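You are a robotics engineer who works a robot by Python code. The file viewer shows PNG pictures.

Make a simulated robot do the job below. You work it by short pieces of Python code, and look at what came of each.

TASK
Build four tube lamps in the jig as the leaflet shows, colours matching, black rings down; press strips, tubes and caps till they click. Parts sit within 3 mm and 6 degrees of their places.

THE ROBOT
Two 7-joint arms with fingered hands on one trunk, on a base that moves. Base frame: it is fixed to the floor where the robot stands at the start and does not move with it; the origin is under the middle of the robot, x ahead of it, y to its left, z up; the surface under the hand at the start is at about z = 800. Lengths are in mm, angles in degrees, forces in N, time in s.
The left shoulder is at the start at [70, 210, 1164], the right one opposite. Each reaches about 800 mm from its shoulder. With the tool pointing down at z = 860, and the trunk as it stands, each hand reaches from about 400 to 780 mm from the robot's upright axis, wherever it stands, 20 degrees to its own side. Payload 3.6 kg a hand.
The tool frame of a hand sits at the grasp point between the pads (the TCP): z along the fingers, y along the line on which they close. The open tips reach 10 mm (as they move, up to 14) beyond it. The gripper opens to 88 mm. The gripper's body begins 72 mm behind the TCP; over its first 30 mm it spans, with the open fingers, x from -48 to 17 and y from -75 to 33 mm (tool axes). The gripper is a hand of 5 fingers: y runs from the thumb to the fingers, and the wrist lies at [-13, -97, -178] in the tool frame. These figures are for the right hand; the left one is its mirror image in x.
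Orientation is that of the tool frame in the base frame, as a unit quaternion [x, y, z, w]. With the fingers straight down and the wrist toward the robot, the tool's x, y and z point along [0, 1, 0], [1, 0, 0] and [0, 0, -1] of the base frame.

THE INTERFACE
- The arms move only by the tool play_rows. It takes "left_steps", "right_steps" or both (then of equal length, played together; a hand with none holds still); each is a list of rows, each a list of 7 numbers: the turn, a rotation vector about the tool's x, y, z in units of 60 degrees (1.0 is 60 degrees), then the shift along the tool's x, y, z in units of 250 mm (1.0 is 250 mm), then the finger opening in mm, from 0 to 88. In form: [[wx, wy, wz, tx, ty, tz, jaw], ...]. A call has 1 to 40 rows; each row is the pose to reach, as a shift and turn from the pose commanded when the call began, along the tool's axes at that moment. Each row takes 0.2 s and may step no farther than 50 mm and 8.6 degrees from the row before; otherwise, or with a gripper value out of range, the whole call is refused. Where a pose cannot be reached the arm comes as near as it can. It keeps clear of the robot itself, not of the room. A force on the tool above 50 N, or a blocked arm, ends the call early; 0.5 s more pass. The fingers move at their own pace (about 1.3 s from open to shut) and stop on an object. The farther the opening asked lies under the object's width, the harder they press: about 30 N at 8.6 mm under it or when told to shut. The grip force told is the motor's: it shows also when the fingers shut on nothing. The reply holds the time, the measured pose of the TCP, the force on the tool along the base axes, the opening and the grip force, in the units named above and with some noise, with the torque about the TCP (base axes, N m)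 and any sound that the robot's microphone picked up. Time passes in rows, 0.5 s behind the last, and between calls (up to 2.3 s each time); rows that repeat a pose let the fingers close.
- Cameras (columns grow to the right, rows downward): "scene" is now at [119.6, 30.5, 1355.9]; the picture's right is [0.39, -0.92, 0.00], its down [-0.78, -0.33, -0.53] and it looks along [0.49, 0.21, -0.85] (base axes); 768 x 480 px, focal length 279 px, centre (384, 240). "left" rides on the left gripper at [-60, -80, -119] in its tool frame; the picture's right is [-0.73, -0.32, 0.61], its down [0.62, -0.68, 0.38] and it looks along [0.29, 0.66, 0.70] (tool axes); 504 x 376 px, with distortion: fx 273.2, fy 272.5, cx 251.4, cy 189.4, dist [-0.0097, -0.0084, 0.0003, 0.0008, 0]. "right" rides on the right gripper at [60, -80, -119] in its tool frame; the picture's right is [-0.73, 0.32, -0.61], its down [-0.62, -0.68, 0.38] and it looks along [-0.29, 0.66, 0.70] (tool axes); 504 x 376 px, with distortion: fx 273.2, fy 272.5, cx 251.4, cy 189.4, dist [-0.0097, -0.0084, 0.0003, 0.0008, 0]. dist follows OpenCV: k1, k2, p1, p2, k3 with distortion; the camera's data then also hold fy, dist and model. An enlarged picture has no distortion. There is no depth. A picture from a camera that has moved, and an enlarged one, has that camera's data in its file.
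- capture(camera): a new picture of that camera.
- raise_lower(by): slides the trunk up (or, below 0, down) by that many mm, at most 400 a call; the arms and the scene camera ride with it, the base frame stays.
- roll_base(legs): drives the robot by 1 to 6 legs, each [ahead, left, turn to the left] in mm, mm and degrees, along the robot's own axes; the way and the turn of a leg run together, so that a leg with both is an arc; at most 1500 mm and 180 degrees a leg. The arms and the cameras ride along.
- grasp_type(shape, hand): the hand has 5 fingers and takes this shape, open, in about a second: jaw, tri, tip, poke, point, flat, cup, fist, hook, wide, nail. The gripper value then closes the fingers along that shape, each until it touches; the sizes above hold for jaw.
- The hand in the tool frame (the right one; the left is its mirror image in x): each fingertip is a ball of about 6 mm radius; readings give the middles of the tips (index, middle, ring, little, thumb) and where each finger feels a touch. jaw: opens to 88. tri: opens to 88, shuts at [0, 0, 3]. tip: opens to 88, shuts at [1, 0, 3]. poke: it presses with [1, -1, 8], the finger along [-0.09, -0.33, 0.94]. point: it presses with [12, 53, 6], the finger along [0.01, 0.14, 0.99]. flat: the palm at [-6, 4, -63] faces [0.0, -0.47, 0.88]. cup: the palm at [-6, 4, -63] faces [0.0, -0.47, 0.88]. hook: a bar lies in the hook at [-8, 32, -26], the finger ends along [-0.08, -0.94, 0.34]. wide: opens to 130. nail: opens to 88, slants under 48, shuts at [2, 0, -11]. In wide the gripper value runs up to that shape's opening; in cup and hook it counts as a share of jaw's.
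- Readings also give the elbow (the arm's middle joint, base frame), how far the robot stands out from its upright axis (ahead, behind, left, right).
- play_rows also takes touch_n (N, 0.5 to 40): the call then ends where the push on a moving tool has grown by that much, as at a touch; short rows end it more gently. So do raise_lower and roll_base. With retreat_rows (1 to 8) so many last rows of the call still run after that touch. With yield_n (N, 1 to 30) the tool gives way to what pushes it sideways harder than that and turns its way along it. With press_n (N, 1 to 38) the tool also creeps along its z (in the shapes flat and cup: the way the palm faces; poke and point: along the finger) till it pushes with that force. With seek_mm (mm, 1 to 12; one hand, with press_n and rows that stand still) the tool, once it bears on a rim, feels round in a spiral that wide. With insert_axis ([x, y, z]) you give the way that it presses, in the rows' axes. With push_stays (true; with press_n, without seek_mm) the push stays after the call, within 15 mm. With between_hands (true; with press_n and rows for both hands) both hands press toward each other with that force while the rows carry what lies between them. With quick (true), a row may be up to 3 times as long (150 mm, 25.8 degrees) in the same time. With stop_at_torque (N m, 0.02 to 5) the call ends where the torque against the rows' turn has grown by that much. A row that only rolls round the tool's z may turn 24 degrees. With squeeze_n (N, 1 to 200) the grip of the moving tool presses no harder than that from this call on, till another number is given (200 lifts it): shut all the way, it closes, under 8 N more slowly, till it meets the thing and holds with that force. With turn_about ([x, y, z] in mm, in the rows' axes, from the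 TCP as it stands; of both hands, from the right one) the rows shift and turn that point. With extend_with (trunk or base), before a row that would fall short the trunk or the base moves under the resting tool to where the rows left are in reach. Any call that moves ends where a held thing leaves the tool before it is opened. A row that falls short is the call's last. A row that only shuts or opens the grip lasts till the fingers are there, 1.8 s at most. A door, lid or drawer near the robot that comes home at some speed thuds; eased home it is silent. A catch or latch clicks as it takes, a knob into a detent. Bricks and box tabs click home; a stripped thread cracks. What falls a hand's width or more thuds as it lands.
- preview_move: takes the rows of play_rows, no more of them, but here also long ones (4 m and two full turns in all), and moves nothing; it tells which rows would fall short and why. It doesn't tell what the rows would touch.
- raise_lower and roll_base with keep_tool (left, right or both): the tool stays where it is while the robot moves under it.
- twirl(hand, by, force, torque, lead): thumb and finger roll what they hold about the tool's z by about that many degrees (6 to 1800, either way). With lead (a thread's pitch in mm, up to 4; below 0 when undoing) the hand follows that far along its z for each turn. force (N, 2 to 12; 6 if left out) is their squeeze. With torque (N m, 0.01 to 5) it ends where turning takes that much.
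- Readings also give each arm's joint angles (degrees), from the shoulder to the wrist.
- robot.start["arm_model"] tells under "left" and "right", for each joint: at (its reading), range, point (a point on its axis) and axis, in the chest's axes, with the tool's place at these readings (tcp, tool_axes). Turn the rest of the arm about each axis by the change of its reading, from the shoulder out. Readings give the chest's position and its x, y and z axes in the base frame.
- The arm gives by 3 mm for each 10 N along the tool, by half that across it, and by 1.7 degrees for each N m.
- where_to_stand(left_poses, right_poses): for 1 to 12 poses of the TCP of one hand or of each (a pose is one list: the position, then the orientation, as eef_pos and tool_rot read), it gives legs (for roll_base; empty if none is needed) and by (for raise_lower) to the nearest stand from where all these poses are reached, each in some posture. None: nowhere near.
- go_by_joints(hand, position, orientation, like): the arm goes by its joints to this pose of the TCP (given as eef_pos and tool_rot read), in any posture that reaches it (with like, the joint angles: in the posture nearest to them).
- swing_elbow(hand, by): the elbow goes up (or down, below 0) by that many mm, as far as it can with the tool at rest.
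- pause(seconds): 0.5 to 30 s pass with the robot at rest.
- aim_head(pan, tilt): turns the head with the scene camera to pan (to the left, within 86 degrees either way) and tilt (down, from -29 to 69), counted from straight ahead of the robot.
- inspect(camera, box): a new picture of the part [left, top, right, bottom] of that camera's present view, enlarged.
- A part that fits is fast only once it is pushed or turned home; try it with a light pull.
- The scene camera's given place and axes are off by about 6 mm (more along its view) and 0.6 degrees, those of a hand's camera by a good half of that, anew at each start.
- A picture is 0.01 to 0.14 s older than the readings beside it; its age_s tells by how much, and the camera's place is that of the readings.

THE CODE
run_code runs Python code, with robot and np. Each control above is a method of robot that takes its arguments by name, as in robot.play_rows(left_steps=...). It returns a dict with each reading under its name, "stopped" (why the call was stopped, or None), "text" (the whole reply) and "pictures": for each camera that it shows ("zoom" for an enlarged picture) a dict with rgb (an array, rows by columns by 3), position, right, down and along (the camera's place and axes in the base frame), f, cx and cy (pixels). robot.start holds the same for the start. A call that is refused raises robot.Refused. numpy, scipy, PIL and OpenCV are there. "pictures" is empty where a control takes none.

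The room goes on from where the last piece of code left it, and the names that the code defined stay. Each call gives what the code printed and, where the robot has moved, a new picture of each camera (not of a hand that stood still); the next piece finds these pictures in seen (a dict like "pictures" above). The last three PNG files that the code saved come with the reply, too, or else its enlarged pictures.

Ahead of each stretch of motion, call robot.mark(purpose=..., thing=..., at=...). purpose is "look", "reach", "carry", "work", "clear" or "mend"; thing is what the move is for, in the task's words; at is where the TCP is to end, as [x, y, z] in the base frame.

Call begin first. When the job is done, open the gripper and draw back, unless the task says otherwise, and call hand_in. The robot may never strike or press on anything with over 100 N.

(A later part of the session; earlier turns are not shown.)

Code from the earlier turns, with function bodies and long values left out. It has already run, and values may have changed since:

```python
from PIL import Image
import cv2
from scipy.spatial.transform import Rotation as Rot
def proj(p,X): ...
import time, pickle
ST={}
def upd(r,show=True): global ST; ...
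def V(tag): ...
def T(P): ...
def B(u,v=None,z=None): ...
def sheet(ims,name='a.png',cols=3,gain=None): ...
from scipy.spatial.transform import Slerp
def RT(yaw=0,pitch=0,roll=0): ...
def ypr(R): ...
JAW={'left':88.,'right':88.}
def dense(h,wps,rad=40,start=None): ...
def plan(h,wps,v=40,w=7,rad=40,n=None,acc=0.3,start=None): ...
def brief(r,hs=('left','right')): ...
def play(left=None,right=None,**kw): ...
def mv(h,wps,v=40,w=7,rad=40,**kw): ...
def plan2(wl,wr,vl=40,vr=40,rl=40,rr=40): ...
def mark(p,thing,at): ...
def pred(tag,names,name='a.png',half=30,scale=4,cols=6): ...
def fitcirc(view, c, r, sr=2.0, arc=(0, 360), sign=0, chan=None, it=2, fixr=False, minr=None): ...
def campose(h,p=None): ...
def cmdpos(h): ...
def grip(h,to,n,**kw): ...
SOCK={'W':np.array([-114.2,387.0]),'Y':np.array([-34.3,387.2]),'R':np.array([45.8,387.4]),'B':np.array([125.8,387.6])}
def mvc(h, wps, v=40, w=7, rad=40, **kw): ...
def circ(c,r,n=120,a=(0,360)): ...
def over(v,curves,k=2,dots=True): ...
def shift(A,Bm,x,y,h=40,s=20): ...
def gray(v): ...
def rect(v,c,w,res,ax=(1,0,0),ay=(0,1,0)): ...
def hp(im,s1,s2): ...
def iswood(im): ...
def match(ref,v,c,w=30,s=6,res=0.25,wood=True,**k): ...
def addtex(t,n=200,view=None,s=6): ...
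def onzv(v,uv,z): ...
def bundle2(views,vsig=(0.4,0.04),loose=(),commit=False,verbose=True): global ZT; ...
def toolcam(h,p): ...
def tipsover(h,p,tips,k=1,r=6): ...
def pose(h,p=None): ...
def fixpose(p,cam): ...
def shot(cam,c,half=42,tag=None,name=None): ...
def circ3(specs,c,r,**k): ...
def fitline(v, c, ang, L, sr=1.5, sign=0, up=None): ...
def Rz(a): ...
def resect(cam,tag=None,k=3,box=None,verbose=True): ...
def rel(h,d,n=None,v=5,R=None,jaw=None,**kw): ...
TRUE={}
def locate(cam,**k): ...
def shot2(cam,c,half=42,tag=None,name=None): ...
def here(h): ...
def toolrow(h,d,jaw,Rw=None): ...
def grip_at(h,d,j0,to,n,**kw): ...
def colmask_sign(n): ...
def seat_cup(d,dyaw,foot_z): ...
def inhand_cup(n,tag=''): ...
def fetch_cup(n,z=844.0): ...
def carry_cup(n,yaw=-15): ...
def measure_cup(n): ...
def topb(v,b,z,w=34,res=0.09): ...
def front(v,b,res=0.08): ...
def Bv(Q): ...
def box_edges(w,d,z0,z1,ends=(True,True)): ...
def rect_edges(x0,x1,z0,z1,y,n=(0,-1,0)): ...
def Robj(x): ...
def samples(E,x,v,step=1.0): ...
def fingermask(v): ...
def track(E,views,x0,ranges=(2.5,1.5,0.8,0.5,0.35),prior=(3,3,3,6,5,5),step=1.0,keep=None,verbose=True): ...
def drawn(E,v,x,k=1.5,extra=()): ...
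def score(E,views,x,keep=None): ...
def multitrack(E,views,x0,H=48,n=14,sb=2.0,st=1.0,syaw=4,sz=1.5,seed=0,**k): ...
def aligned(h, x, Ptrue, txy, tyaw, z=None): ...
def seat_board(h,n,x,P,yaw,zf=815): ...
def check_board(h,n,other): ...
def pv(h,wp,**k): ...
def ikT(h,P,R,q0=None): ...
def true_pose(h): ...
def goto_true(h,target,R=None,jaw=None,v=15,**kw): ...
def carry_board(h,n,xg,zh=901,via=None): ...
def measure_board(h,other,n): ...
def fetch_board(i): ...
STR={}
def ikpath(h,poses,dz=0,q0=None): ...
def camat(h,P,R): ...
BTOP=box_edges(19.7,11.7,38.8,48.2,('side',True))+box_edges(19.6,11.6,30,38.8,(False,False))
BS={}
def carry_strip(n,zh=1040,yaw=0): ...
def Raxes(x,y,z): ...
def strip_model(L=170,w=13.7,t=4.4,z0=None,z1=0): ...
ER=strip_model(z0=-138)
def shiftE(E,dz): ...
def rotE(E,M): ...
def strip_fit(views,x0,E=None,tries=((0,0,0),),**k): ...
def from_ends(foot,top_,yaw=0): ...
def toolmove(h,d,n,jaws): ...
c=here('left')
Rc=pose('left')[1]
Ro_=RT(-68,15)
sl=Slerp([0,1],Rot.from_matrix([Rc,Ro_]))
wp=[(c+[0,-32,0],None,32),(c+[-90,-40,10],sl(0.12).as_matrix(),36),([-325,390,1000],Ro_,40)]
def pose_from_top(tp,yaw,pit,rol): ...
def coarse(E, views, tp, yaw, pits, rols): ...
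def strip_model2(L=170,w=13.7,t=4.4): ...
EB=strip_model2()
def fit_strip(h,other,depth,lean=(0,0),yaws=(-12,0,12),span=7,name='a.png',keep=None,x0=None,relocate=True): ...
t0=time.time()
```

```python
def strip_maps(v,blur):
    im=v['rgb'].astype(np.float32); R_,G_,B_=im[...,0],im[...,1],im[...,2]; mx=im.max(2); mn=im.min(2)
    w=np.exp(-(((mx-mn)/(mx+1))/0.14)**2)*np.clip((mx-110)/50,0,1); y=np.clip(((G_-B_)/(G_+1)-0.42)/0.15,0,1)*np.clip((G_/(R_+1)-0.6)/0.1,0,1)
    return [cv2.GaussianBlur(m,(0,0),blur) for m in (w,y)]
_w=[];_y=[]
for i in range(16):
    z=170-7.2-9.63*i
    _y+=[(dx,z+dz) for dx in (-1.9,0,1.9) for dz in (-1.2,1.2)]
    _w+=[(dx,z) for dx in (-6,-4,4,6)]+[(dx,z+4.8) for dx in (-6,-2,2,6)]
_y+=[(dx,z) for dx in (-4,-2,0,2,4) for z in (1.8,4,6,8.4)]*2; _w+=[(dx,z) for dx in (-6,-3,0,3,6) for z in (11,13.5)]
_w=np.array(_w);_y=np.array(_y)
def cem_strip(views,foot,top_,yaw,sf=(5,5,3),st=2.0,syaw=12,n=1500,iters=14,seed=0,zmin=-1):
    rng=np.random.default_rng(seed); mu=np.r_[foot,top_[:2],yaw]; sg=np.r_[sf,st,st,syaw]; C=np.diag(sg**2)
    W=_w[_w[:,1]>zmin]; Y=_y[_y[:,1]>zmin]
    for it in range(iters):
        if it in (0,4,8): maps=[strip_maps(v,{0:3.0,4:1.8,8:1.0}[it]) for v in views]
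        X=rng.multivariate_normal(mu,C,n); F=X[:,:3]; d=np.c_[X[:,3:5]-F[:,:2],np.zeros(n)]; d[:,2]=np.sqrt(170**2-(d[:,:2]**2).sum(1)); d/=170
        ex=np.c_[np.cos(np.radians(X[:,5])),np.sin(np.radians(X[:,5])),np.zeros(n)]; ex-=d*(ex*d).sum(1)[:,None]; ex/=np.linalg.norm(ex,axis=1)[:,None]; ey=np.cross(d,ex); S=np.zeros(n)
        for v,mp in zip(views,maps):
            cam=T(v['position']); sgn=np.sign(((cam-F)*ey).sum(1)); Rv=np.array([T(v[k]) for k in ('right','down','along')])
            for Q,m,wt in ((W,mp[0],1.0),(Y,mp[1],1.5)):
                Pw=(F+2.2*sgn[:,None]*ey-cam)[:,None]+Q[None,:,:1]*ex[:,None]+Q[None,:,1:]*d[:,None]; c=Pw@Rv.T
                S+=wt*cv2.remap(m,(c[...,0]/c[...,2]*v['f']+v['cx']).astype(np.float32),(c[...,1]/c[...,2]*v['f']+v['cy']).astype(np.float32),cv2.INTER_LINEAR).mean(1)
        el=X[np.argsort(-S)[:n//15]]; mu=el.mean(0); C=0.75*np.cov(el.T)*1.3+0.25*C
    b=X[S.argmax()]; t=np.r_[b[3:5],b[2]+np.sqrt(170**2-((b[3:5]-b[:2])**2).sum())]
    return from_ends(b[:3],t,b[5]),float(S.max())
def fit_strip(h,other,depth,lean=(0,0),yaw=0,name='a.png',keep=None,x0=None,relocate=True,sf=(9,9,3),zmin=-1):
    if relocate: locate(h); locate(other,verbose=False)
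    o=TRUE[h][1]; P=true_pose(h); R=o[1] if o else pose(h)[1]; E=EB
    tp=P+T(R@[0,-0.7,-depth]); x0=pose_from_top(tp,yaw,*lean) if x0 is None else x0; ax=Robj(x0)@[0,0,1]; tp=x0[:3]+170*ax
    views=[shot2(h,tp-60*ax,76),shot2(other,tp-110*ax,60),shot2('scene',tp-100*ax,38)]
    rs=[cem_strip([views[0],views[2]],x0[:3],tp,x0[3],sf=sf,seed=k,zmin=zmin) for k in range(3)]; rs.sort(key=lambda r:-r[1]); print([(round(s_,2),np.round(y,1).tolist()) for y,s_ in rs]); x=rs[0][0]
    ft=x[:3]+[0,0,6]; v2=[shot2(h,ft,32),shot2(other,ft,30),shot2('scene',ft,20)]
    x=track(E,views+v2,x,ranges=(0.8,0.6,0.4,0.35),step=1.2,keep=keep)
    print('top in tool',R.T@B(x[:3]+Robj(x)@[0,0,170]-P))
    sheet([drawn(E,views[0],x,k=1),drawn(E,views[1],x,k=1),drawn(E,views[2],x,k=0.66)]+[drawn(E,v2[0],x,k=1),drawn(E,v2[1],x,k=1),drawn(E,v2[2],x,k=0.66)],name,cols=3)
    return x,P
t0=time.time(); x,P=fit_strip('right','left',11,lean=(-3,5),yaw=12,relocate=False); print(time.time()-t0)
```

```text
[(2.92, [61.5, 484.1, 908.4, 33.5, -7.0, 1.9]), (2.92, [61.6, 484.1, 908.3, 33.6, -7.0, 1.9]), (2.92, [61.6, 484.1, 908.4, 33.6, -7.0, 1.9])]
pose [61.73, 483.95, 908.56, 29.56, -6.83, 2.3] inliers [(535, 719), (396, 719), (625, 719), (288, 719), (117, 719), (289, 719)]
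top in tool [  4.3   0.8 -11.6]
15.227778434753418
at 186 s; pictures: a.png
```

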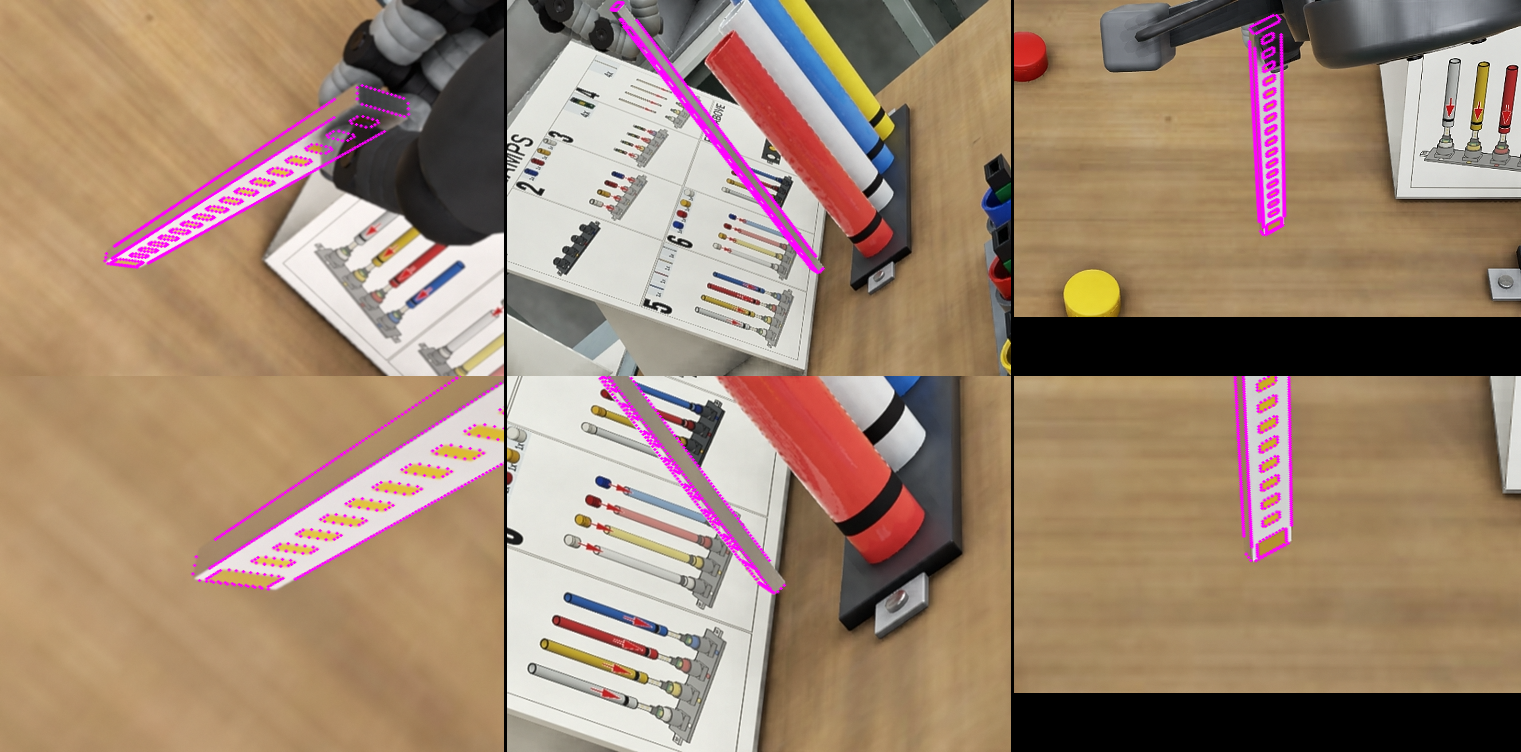

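```python
t1,R1=aligned('right',x,P,BS['B'][0][:2],BS['B'][1],z=875); print(t1,ypr(R1))
wp=[(t1+[0,0,22],R1),(t1,)]
mark('mend','dropped LED strip',t1-[0,0,17])
if pv('right',wp+[(t1-[0,0,20],)]):
    r=play(right=plan('right',wp,v=[18,8],w=4,rad=18,acc=0.15)); print(ST['right_fingertips'])
    x,P=fit_strip('right','left',11,x0=np.r_[BS['B'][0][:2],875,0,0,0],sf=(5,5,2))
    print('foot-socket',x[:3]-BS['B'][0])
```

```text
[ 128.2  385.1 1032.6] [-21.9   3.8   3.3]
6 every row is in reach
right: uvz [ 130.2  385.4 1033.1] ypr [-22.07, 3.76, 3.11] F [ 0.1  0.3 -0.1] M [0.0, 0.03, 0.0] open 4.0 grip 6.0 q [125.0, 24.0, -135.0, 138.0, 56.0, -74.0, 142.0] elbow [ 332.6  284.9 1394.9]
t 190.8 stopped None chest [  13.4  -32.  1249.9] {'right_touch': [[5.8, 0.5, 2.7], [-3.7, 0.6, 2.4], None, None, [2.1, -2.4, 2.5]], "right joints allow a turn about the tool's z of": [70.0, -70.0]} 
[[7.6, 5.1, 3.1], [-7.4, 3.1, 1.1], [-20.9, -3.8, -55.8], [-29.8, -5.1, -59.4], [0.2, -7.1, 1.7]]
right true [ 130.9  384.5 1033.2] [-21.99, 3.76, 3.15] n 80 rms 0.62 | reading [ 130.1  385.6 1032.9] cam [ 130.5  384.7 1033.8] cmd [ 130.5  384.7 1033.1]
[(2.87, [128.2, 387.5, 875.5, 8.6, -0.7, 0.7]), (2.87, [128.2, 387.5, 875.6, 8.7, -0.7, 0.7]), (2.87, [128.2, 387.5, 875.6, 8.7, -0.7, 0.8])]
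pose [128.48, 387.82, 874.85, 3.3, -0.54, 0.78] inliers [(602, 719), (150, 288), (582, 719), (273, 719), (68, 288), (305, 719)]
top in tool [  4.7   0.2 -11.4]
foot-socket [3.3 1.5 7.3]
at 191 s; pictures: scene, right, a.png
```

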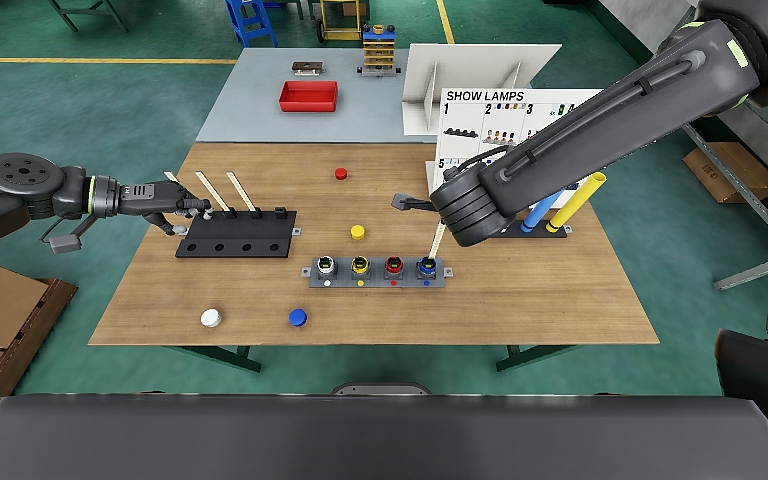

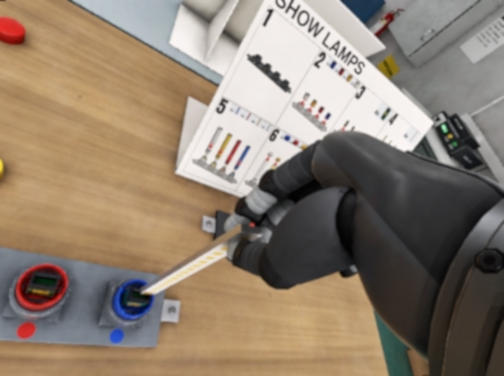

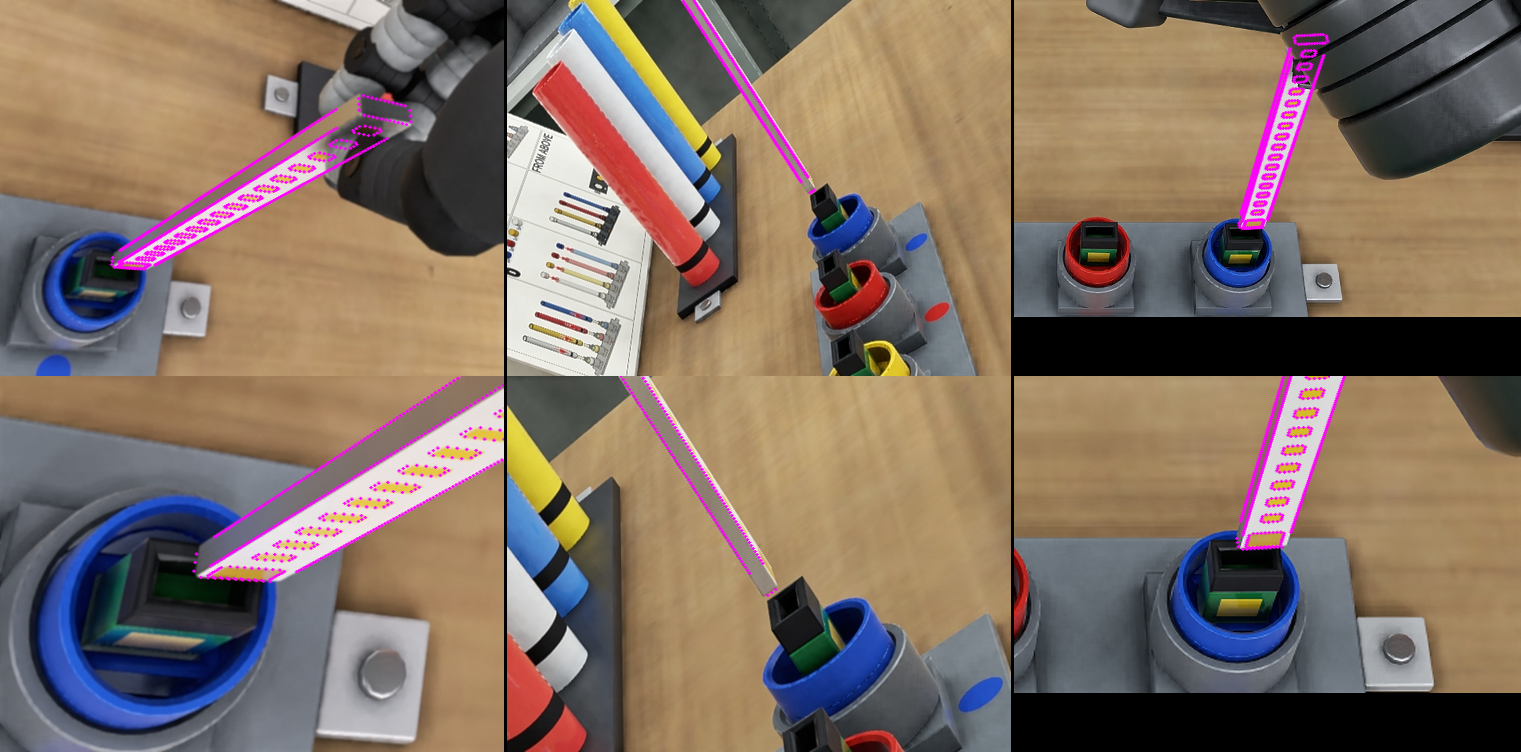

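```python
def near_socket(h,other,n,x,P,z=869.6,yaw=None,depth=11):
    yaw=BS[n][1] if yaw is None else yaw
    t1,R1=aligned(h,x,P,BS[n][0][:2],yaw,z=z)
    mv(h,[(t1,R1)],v=2.5,w=1.5)
    x,P=fit_strip(h,other,depth,x0=np.r_[BS[n][0][:2],z,yaw,0,0],sf=(2.5,2.5,1.5))
    print('foot-socket',x[:3]-BS[n][0]); return x,P
x,P=near_socket('right','left','B',x,P)
```

```text
right: uvz [ 128.7  384.4 1028.1] ypr [-25.3, 2.79, 3.56] F [ 0.1 -0.3 -0.3] M [-0.03, 0.0, 0.06] open 4.1 grip 6.2 q [123.0, 22.0, -134.0, 137.0, 58.0, -75.0, 145.0] elbow [ 325.   291.1 1394.3]
t 192.4 stopped None chest [  14.1  -32.  1252.9] {'right_touch': [[5.5, 1.1, 2.6], [-2.3, 0.6, 1.6], None, None, [2.3, -3.0, 1.8]], "right joints allow a turn about the tool's z of": [70.0, -80.0]} 
right true [ 128.1  383.8 1028.7] [-25.29, 2.8, 3.53] n 84 rms 0.59 | reading [ 128.8  384.2 1028.4] cam [ 128.3  384.8 1027.3] cmd [ 128.5  385.1 1027.9]
[(2.91, [123.9, 384.9, 871.0, 4.7, -0.1, -0.1]), (2.91, [123.9, 385.0, 871.0, 4.7, -0.1, -0.1]), (2.91, [124.0, 385.0, 870.9, 4.3, -0.1, -0.1])]
pose [124.26, 385.29, 870.28, -0.63, -0.01, -0.05] inliers [(578, 719), (350, 705), (577, 719), (245, 719), (218, 705), (347, 719)]
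top in tool [  4.8   0.4 -11.3]
foot-socket [-0.9 -1.1  2.7]
at 192 s; pictures: scene, right, a.png
```

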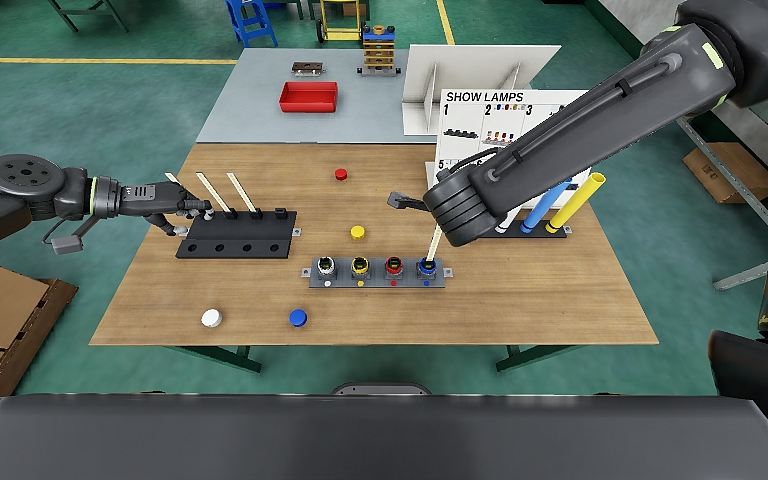

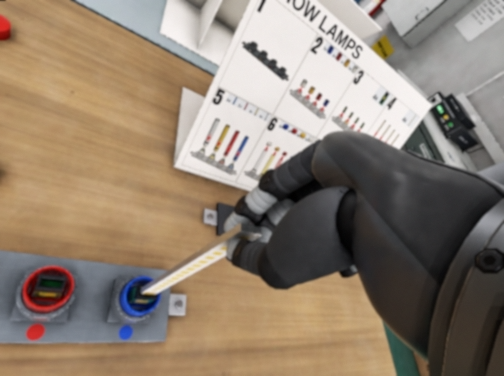

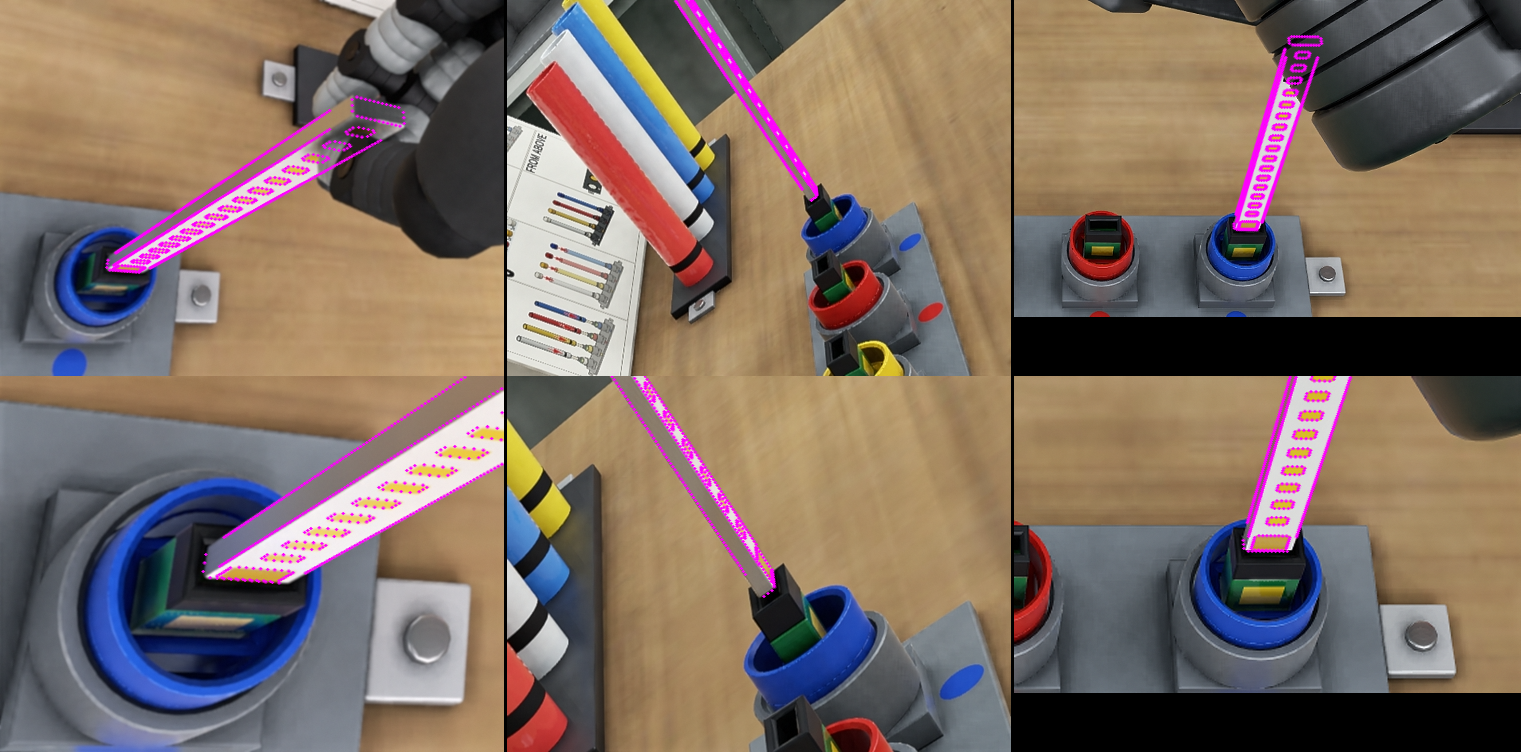

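```python
P0,R0_=pose('right'); P0=T(P0)
r=mv('right',[(P0+[0.8,1.1,-0.8],Rz(-1)@R0_),(P0+[0.8,1.1,-14],)],v=[1,2],w=1,rad=0.5,touch_n=2.5); print(ST['right_fingertips'])
x,P=fit_strip('right','left',11,x0=np.r_[BS['B'][0][:2],ST['right_eef_pos'][2]-158.4,0,0,0],sf=(1.5,1.5,2),keep=lambda vi,Pp,W:W[:,2]>871,zmin=11)
print('foot-socket',x[:3]-BS['B'][0])
```

```text
right: uvz [ 129.2  387.5 1015.5] ypr [-26.34, 2.8, 3.32] F [-0.4  0.3  0.3] M [0.0, -0.02, -0.01] open 1.8 grip 8.9 q [121.0, 21.0, -135.0, 135.0, 57.0, -75.0, 146.0] elbow [ 317.6  294.8 1386. ]
t 195.3 stopped stopped in row 11 (right hand): the force on the tool changed by as much as was asked; the commanded pose now lies on the row's line, as far along as the tool got chest [  13.8  -31.9 1252.9] {'right_touch': [[6.3, 1.7, 3.1], [-3.4, -0.3, 1.7], None, None, [2.5, -2.3, 2.5]], "right joints allow a turn about the tool's z of": [70.0, -80.0], 'heard': 'snap', 'stopped in row 11 (right hand)': "the force on the tool changed by as much as was asked; the commanded pose now lies on the row's line, as far along as the tool got"} 
[[7.2, 5.3, 2.5], [-7.1, 3.1, 2.2], [-20.9, -3.8, -55.8], [-29.8, -5.1, -59.4], [0.2, -5.8, 0.7]]
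right true [ 128.8  386.  1015.8] [-26.36, 2.73, 3.36] n 81 rms 0.66 | reading [ 128.9  387.5 1015.7] cam [ 129.8  387.3 1015. ] cmd [ 129.2  386.  1014.9]
[(2.55, [125.2, 386.4, 857.6, 2.5, -0.2, -0.6]), (2.55, [125.2, 386.5, 857.5, 2.9, -0.2, -0.5]), (2.55, [125.2, 386.4, 857.5, 3.1, -0.2, -0.6])]
pose [125.3, 386.39, 857.24, -1.84, -0.09, -0.66] inliers [(552, 660), (371, 660), (469, 660), (177, 660), (207, 660), (252, 660)]
top in tool [  5.    1.  -11.1]
foot-socket [  0.1   0.  -10.3]
at 195 s; pictures: scene, right, a.png
```

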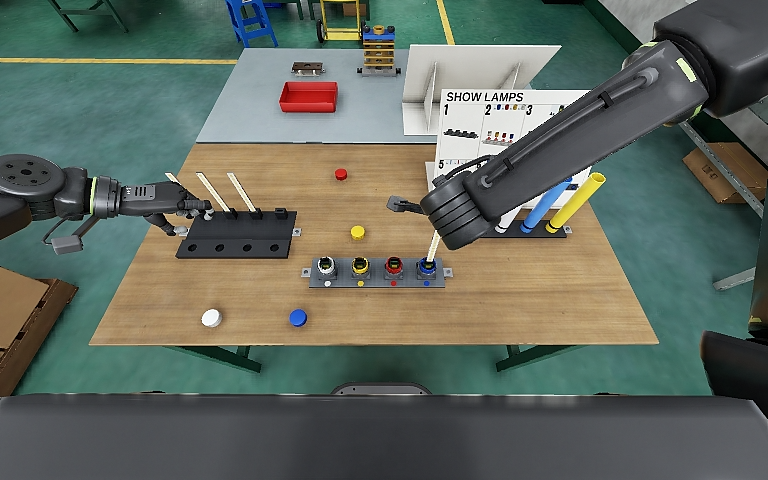

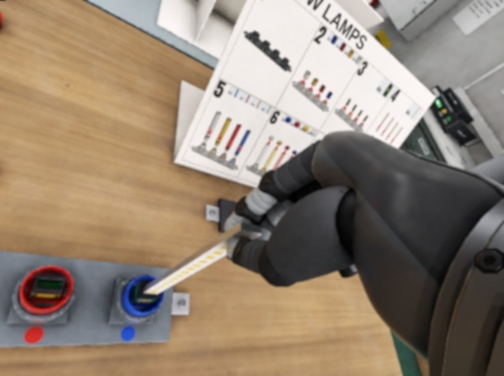

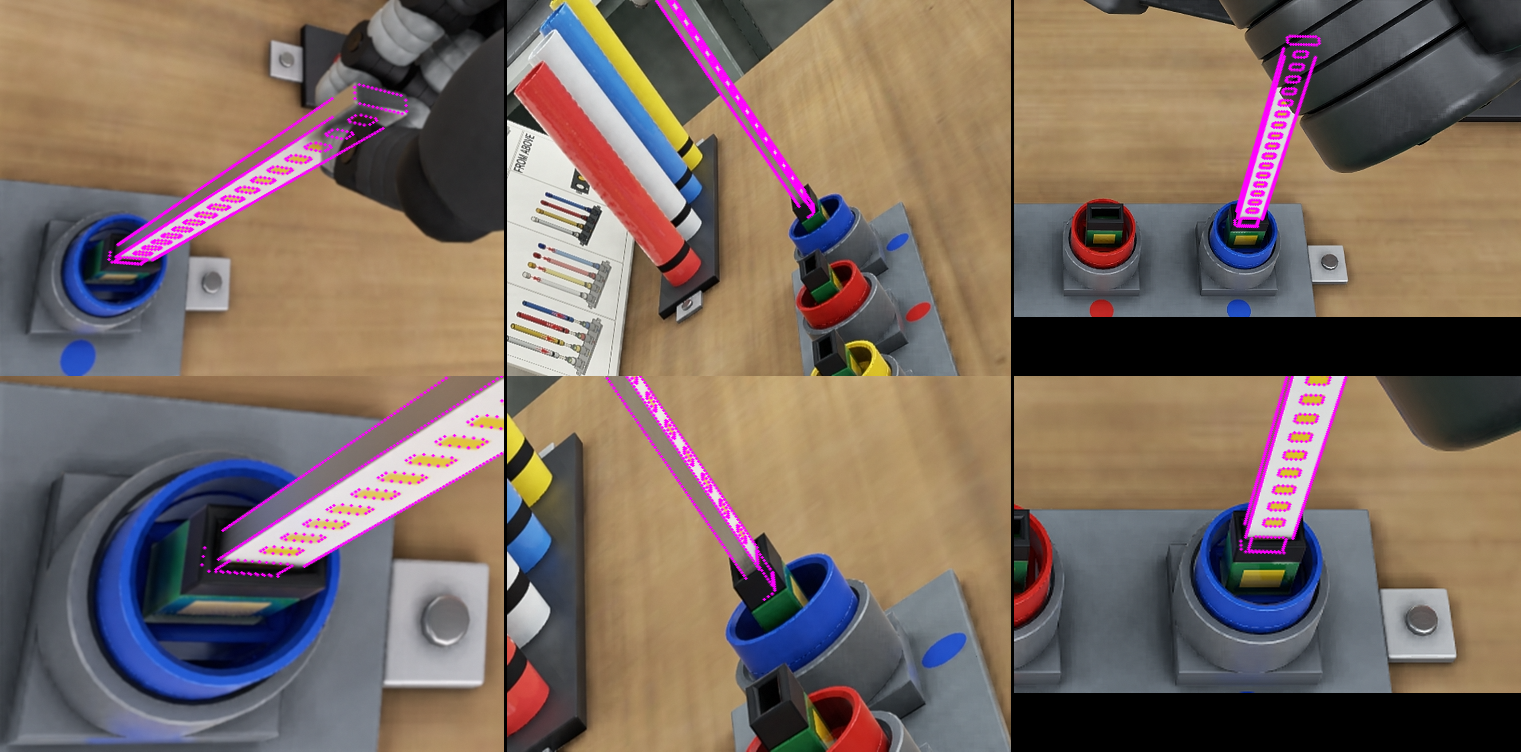

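```python
mark('work','LED strip',T(pose('right')[0]))
def board_top(n,cams):
    c=np.array([*SOCK[n],858]); vs=[shot2(k,c,18 if k=='scene' else 28) for k in cams]
    x=multitrack(BTOP,vs,np.r_[BS[n][0][:2],820.5,BS[n][1],0,0],n=7,sb=0.3,st=0.4,syaw=1,sz=1.3,prior=(0.3,0.3,3,4,2,2),step=0.7)
    sheet([drawn(BTOP,v,x,k=1) for v in vs],'b.png',cols=3,gain=0.7); return x
r=rel('right',[0,0,3.5],v=1.5,touch_n=2)
locate('right'); locate('left',verbose=False)
xb=board_top('B',('left','scene','right')); print('board top',xb[:3]+Robj(xb)@[0,0,48.2])
```

```text
right: uvz [ 129.8  386.3 1017.7] ypr [-26.37, 2.74, 3.34] F [-0.1  0.   0.6] M [-0.02, -0.01, 0.02] open 1.1 grip 6.6 q [121.0, 22.0, -135.0, 136.0, 57.0, -75.0, 146.0] elbow [ 321.4  292.5 1388.7]
t 196.7 stopped None chest [  13.9  -32.  1252.9] {'right_touch': [[5.8, 0.8, 3.2], [-3.8, 0.3, 1.7], None, None, [2.1, -2.8, 1.9]], "right joints allow a turn about the tool's z of": [70.0, -80.0]} 
right true [ 129.5  386.  1018.4] [-26.34, 2.71, 3.35] n 88 rms 0.59 | reading [ 129.4  386.  1017.9] cam [ 131.1  387.3 1017.3] cmd [ 129.2  386.  1018.3]
[(186, [125.5, 386.2, 821.4, 0.5, -0.6, 0.3]), (185, [125.6, 386.2, 821.3, 0.5, -0.7, 0.3]), (185, [125.6, 386.2, 821.3, 0.5, -0.7, 0.3])]
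pose [125.57, 386.17, 821.32, 0.53, -0.65, 0.29] inliers [(123, 207), (134, 207), (132, 207)]
board top [125.  385.9 869.5]
at 197 s; pictures: scene
```

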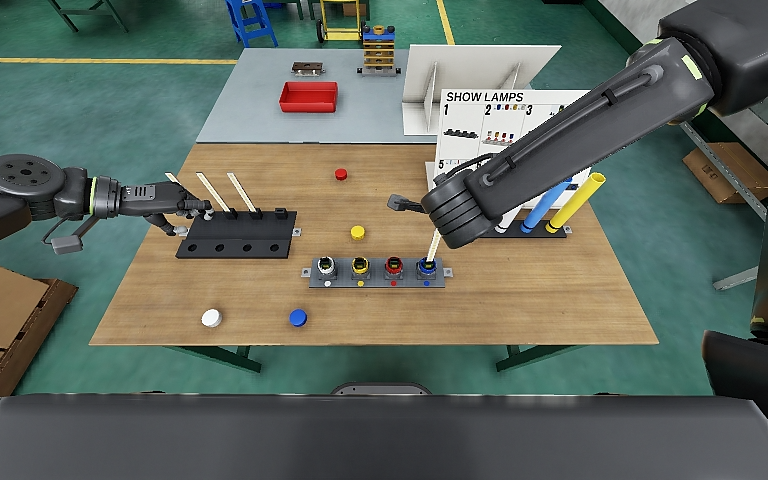

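```python
r=rel('right',[-0.3,0,-5],v=1.5,touch_n=2)
mark('clear','LED strip',[330,390,1000])
play(right=[[0,0,0,0,0,0,26.]])
r=upd(robot.grasp_type(shape='tri',hand='left'),False); JAW['left']=88.
def strip_wp(i): 
    g=np.array([STR[i][0],STR[i][1]+0.3,963.]); return g,[([g[0],g[1]-12,1015],RT(-3),34),([g[0],g[1],1000],RT(0),28),(g,None,26)]
g,wl=strip_wp(3); c=here('right')
mark('reach','LED strip',g)
wr=[([c[0],c[1],1068],None,30),([330,390,1030],RT(55,12),45),([330,390,1000],RT(68,15),50)]
vl,vr=[40,25,14],[20,42,25]
n=max(len(plan('left',wl,vl,rad=[25,8])),len(plan('right',wr,vr,rad=[18,20])))
rl=plan('left',wl,vl,rad=[25,8],n=n); rr=plan('right',wr,vr,rad=[18,20],n=n)
t=robot.preview_move(left_steps=rl,right_steps=rr)['text'].split('\nleft fing')[0]; print(n,t)
def see_strip(i):
    locate('left'); g=STR[i][:3]; a=shot2('left',g-[0,0,55],75); s=shot2('scene',g-[0,0,70],35)
    x=track(ER,[a,s],np.r_[g,0,0,0],step=1.5,prior=(2,2,0.5,2,1,1)); d=x[:3]-true_pose('left'); print('strip-tcp',d,ST['left_fingertips'])
    sheet([drawn(ER,a,x),drawn(ER,s,x,k=1)],cols=2); return d
if t.startswith('every'):
    play(rl,rr); d=see_strip(3)
```

```text
right: uvz [ 129.3  386.1 1015.8] ypr [-26.38, 2.76, 3.39] F [0.4 0.2 1.7] M [0.01, 0.03, 0.0] open 1.5 grip 7.6 q [121.0, 21.0, -135.0, 136.0, 56.0, -75.0, 146.0] elbow [ 322.1  296.1 1386.9]
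t 199.0 stopped stopped in row 7 (right hand): the force on the tool changed by as much as was asked; the commanded pose now lies on the row's line, as far along as the tool got chest [  13.9  -32.1 1252.9] {'right_touch': [[5.6, 1.3, 3.3], [-3.8, -0.3, 1.9], None, None, [2.0, -2.0, 1.6]], "right joints allow a turn about the tool's z of": [70.0, -80.0], 'stopped in row 7 (right hand)': "the force on the tool changed by as much as was asked; the commanded pose now lies on the row's line, as far along as the tool got"} 
right: uvz [ 129.3  386.3 1015.9] ypr [-26.38, 2.76, 3.39] F [1.  0.8 0.2] M [-0.03, 0.01, -0.01] open 25.2 grip 0.1 q [121.0, 21.0, -135.0, 136.0, 56.0, -75.0, 146.0] elbow [ 322.1  296.1 1386.9]
t 200.8 stopped None chest [  13.9  -31.9 1252.9] {'left_mean force': [-0.04, -0.01, -0.06], 'right_mean force': [0.06, -0.02, 0.47], "right joints allow a turn about the tool's z of": [70.0, -80.0]} 
19 every row is in reach
left: uvz [-328.2  557.   965.8] ypr [-0.02, 0.01, 0.05] F [-1.4 -0.9  0.9] M [0.03, 0.03, 0.01] open 27.5 grip 0.1 q [53.0, 61.0, -58.0, 92.0, 54.0, -56.0, 33.0] elbow [-448.8  186.1 1158.8]
right: uvz [328.7 389.5 999.3] ypr [67.95, 15.01, -0.06] F [-0.3  0.  -0.1] M [0.01, -0.0, 0.03] open 49.3 grip 0.0 q [114.0, 86.0, -135.0, 106.0, 142.0, -44.0, -80.0] elbow [ 529.2   80.6 1249.1]
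t 208.5 stopped None chest [  16.   -30.8 1250.5] {"left joints allow a turn about the tool's z of": [80.0, -40.0], "right joints allow a turn about the tool's z of": [30.0, -90.0]} 
left true [-328.3  556.1  965.5] [0.0, 0.02, 0.07] n 23 rms 0.58 | reading [-328.   556.8  965.9] cam [-328.7  557.7  965.6] cmd [-329.5  556.9  964.2]
pose [-329.26, 556.31, 973.46, -0.75, -0.02, -0.04] inliers [(395, 438), (410, 438)]
strip-tcp [-0.9  0.2  7.9] [[-8.2, 18.4, 3.3], [7.0, 18.4, 3.4], [21.6, -5.6, -46.3], [30.3, -7.3, -51.5], [-0.9, -20.2, 1.9]]
at 208 s; pictures: scene, right, left, a.png
```

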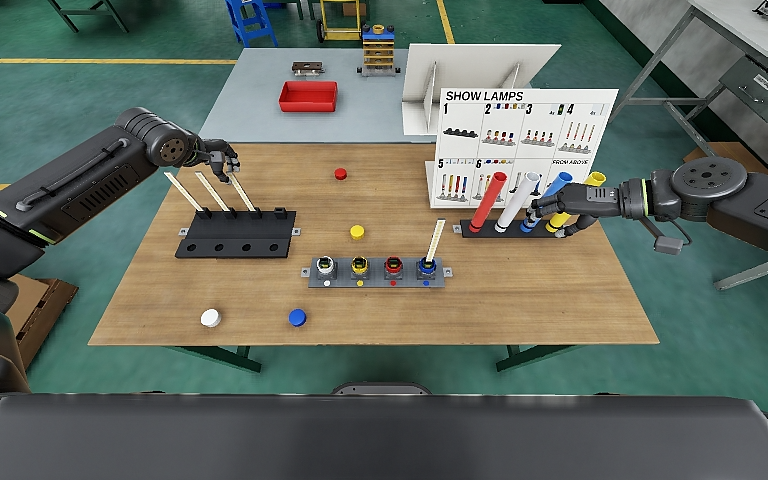

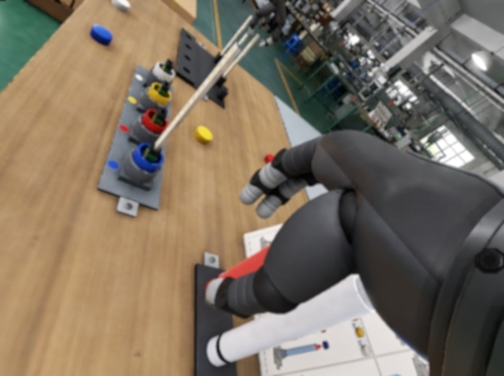

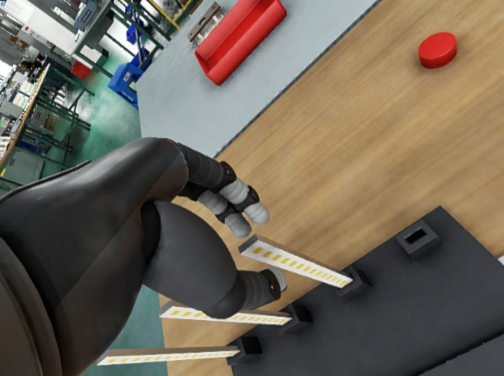

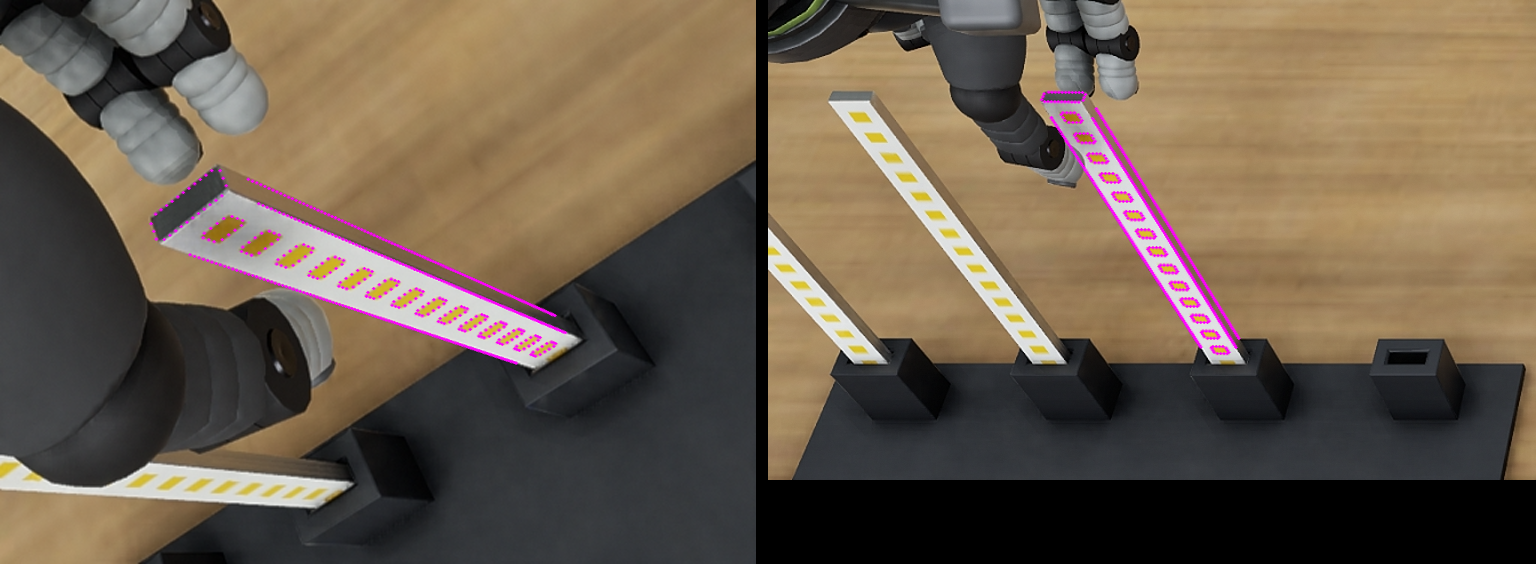

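```python
def close_strip(d):
    tp=np.array(ST['left_fingertips']); cx=(tp[0,0]+tp[1,0]+tp[4,0])/3
    mvv=[d[0]+cx*0.7,d[1]+0.4,d[2]-13]; print(mvv)
    play(left=[toolrow('left',np.array(mvv)*0.6,22),toolrow('left',mvv,18),toolrow('left',mvv,14),toolrow('left',mvv,0)],squeeze_n=8.5)
    print(ST['left_fingertips'])
close_strip(d)
a=shot('left',STR[3][:3]-[0,0,25],50); Image.fromarray(a['rgb']).save('a.png')
```

```text
[np.float64(-1.4159135310758209), np.float64(0.5719557332070281), np.float64(-5.0864221375667285)]
left: uvz [-330.9  557.4  957.7] ypr [0.04, -0.03, 0.09] F [ 0.6 -0.1 -0.2] M [0.03, 0.02, 0.05] open 0.1 grip 8.5 q [52.0, 60.0, -58.0, 91.0, 53.0, -55.0, 33.0] elbow [-449.4  184.1 1153.8]
t 211.0 stopped None chest [  16.1  -30.8 1250.5] {'left_mean force': [-0.04, 0.11, 0.21], 'left_touch': [[-7.3, 1.4, 4.4], [5.0, 2.7, 3.2], None, None, [0.6, -2.4, 3.1]], 'right_mean force': [-0.14, 0.11, -0.01], "left joints allow a turn about the tool's z of": [80.0, -40.0]} 
[[-7.3, 5.0, 4.2], [7.8, 6.1, 2.7], [20.9, -6.2, -49.5], [29.9, -6.5, -54.0], [-0.5, -7.2, 1.9]]
at 211 s; pictures: scene, left, a.png
```

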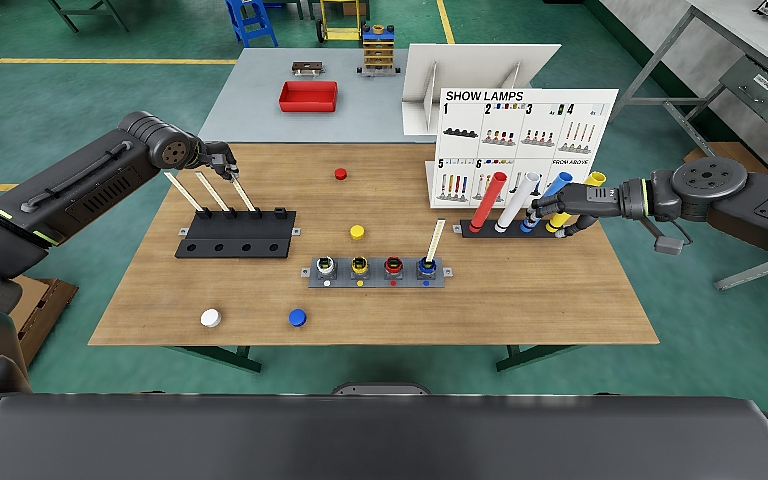

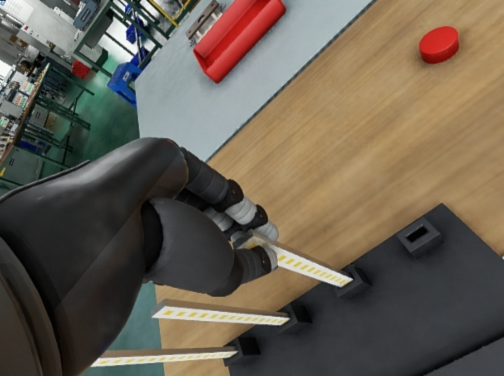

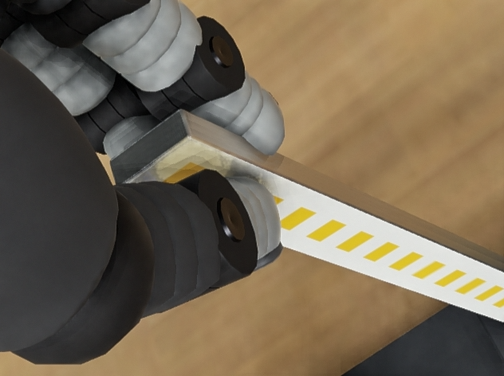

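```python
def carry_strip(n,depth,yaw=0,pitch=0):
    c=here('left'); t=BS[n][0][:2]; zh=878+170-depth; mark('carry','LED strip',[*t,857+170-depth])
    wp=[([c[0],c[1],c[2]+34],),([c[0],c[1],zh+16],),([*t,zh+16],RT(yaw,pitch)),([*t,zh],)]
    rows=plan('left',wp,v=[9,18,26,8],w=4,rad=[0,35,14],acc=0.15,start=(cmdpos('left'),pose('left')[1])); print(len(rows))
    r=play(left=rows); print(ST['left_fingertips']); return r
r=carry_strip('R',15.5)
if not r['stopped']:
    x,P=fit_strip('left','right',15.5,lean=(0,-2),sf=(10,10,3)); print('foot-socket',x[:3]-BS['R'][0])
```

```text
29
left: uvz [  47.5  385.7 1032.8] ypr [0.02, 0.09, 0.11] F [0.5 0.1 0.1] M [-0.02, -0.02, 0.03] open 0.1 grip 5.8 q [114.0, 9.0, -118.0, 123.0, 62.0, -73.0, 121.0] elbow [-215.6  325.7 1363.9]
t 217.5 stopped None chest [  16.9  -30.3 1250.2] {'left_touch': [[-6.4, 0.8, 3.4], [4.4, 2.1, 3.0], None, None, [-1.4, -1.9, 2.6]], "left joints allow a turn about the tool's z of": [70.0, -80.0]} 
[[-8.5, 3.7, 4.1], [7.9, 3.7, 2.6], [21.0, -4.0, -55.0], [30.8, -5.7, -58.7], [0.2, -5.8, 1.7]]
left true [  46.4  385.4 1033.3] [-0.08, 0.06, 0.07] n 46 rms 0.53 | reading [  47.5  385.6 1032.6] cam [  47.3  385.8 1033.4] cmd [  45.5  387.2 1032.9]
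[(2.62, [43.0, 371.1, 879.8, -29.3, -0.7, -5.8]), (2.58, [42.6, 370.4, 870.0, -29.9, -0.7, -5.7]), (2.58, [42.6, 370.3, 869.9, -30.3, -0.8, -5.7])]
pose [42.84, 370.98, 879.85, -27.72, -0.45, -5.88] inliers [(570, 719), (298, 719), (489, 719), (288, 719), (127, 719), (317, 719)]
top in tool [ -3.4   1.7 -15.7]
foot-socket [ -2.8 -16.2  12.2]
at 217 s; pictures: scene, left, a.png
```

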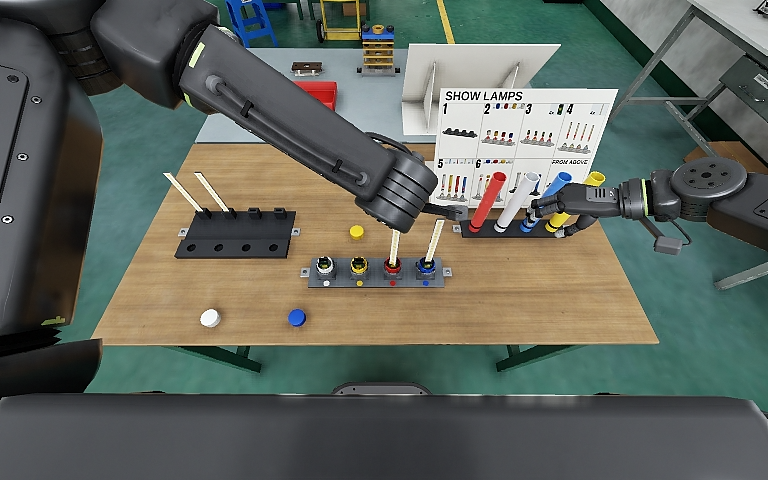

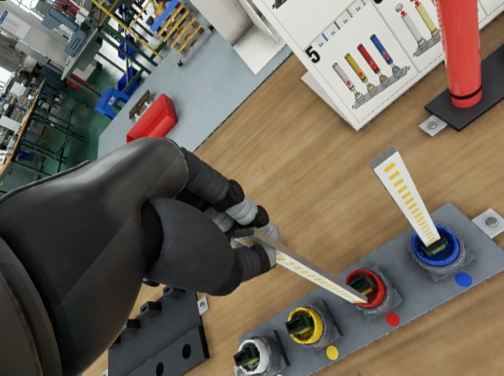

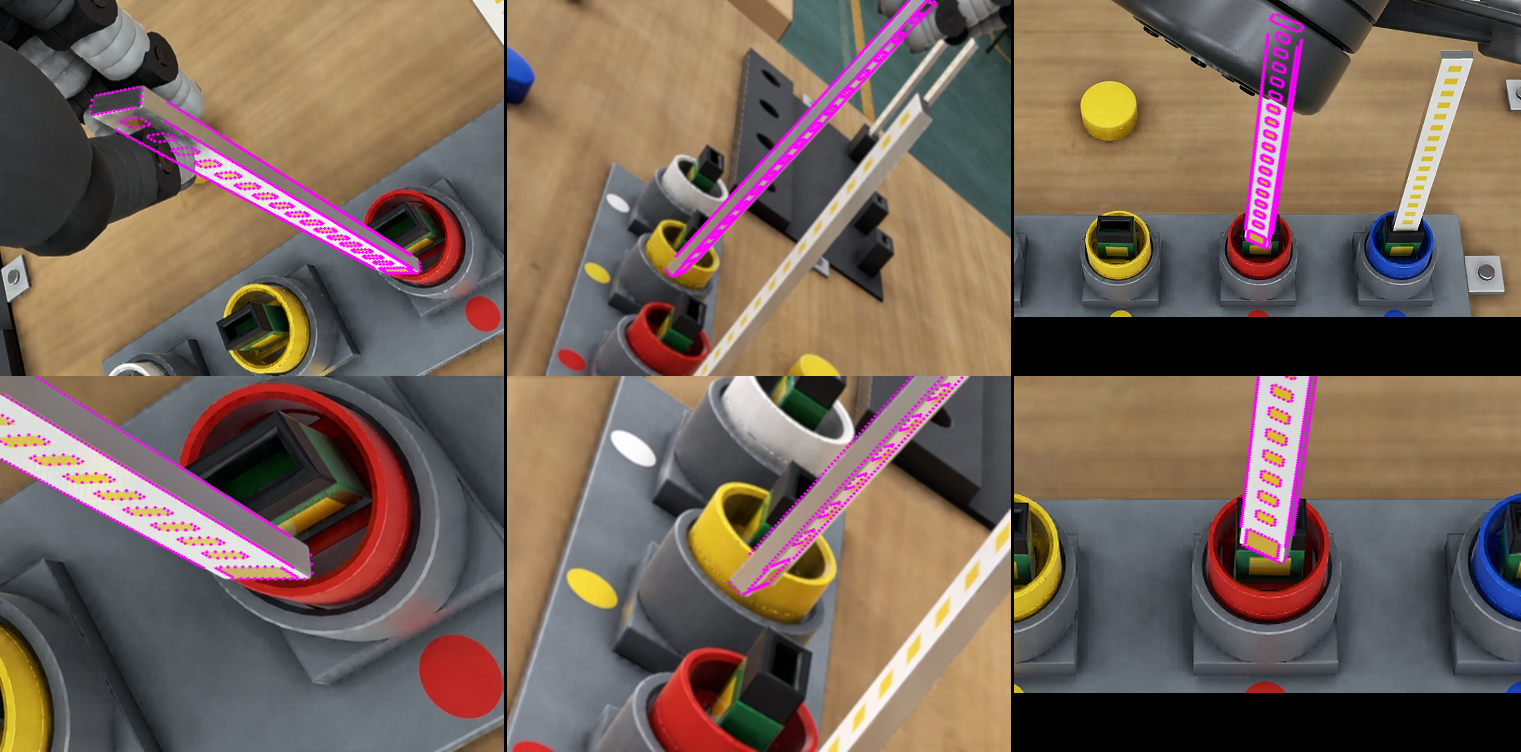

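```python
import time
n='R'
t1,R1=aligned('left',x,P,BS[n][0][:2],BS[n][1],z=874)
print(t1,ypr(R1), ST['left_joints'] if 'left_joints' in ST else [k for k in ST])
pv('left',[(t1,R1)])
print(ST['left_fingertips'])
```

```text
[  44.4  386.1 1027.6] [27.4  5.5 -2.2] ['stopped', 'time', 'left_eef_pos', 'left_tool_rot', 'left_wrist_force', 'left_wrist_torque', 'left_opening', 'left_grip_force', 'left_shape', 'left_fingertips', 'left_joint angles', 'left_elbow', 'right_eef_pos', 'right_tool_rot', 'right_wrist_force', 'right_wrist_torque', 'right_opening', 'right_grip_force', 'right_shape', 'right_fingertips', 'right_joint angles', 'right_elbow', 'trunk travel left (down, up)', 'robot x, y, heading', 'stands out', 'chest position', 'chest axes', 'head pan, tilt', 'arm_model', "left joints allow a turn about the tool's z of", "right joints allow a turn about the tool's z of", 'left_mean force', 'right_mean force', 'left_touch', 'stopped in row 7 (left hand)', 'stopped in row 8 (left hand)', 'stopped in row 10 (left hand)', 'stopped in row 13 (left hand)', 'right_touch', 'stopped in row 13 (right hand)', 'stopped in row 11 (right hand)', 'stopped in row 9 (right hand)', 'heard', 'stopped in row 11 (left hand)', 'stopped in row 7 (right hand)']
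5 every row is in reach
[[-8.5, 3.7, 4.1], [7.9, 3.7, 2.6], [21.0, -4.0, -55.0], [30.8, -5.7, -58.7], [0.2, -5.8, 1.7]]
at 217 s; pictures: scene
```

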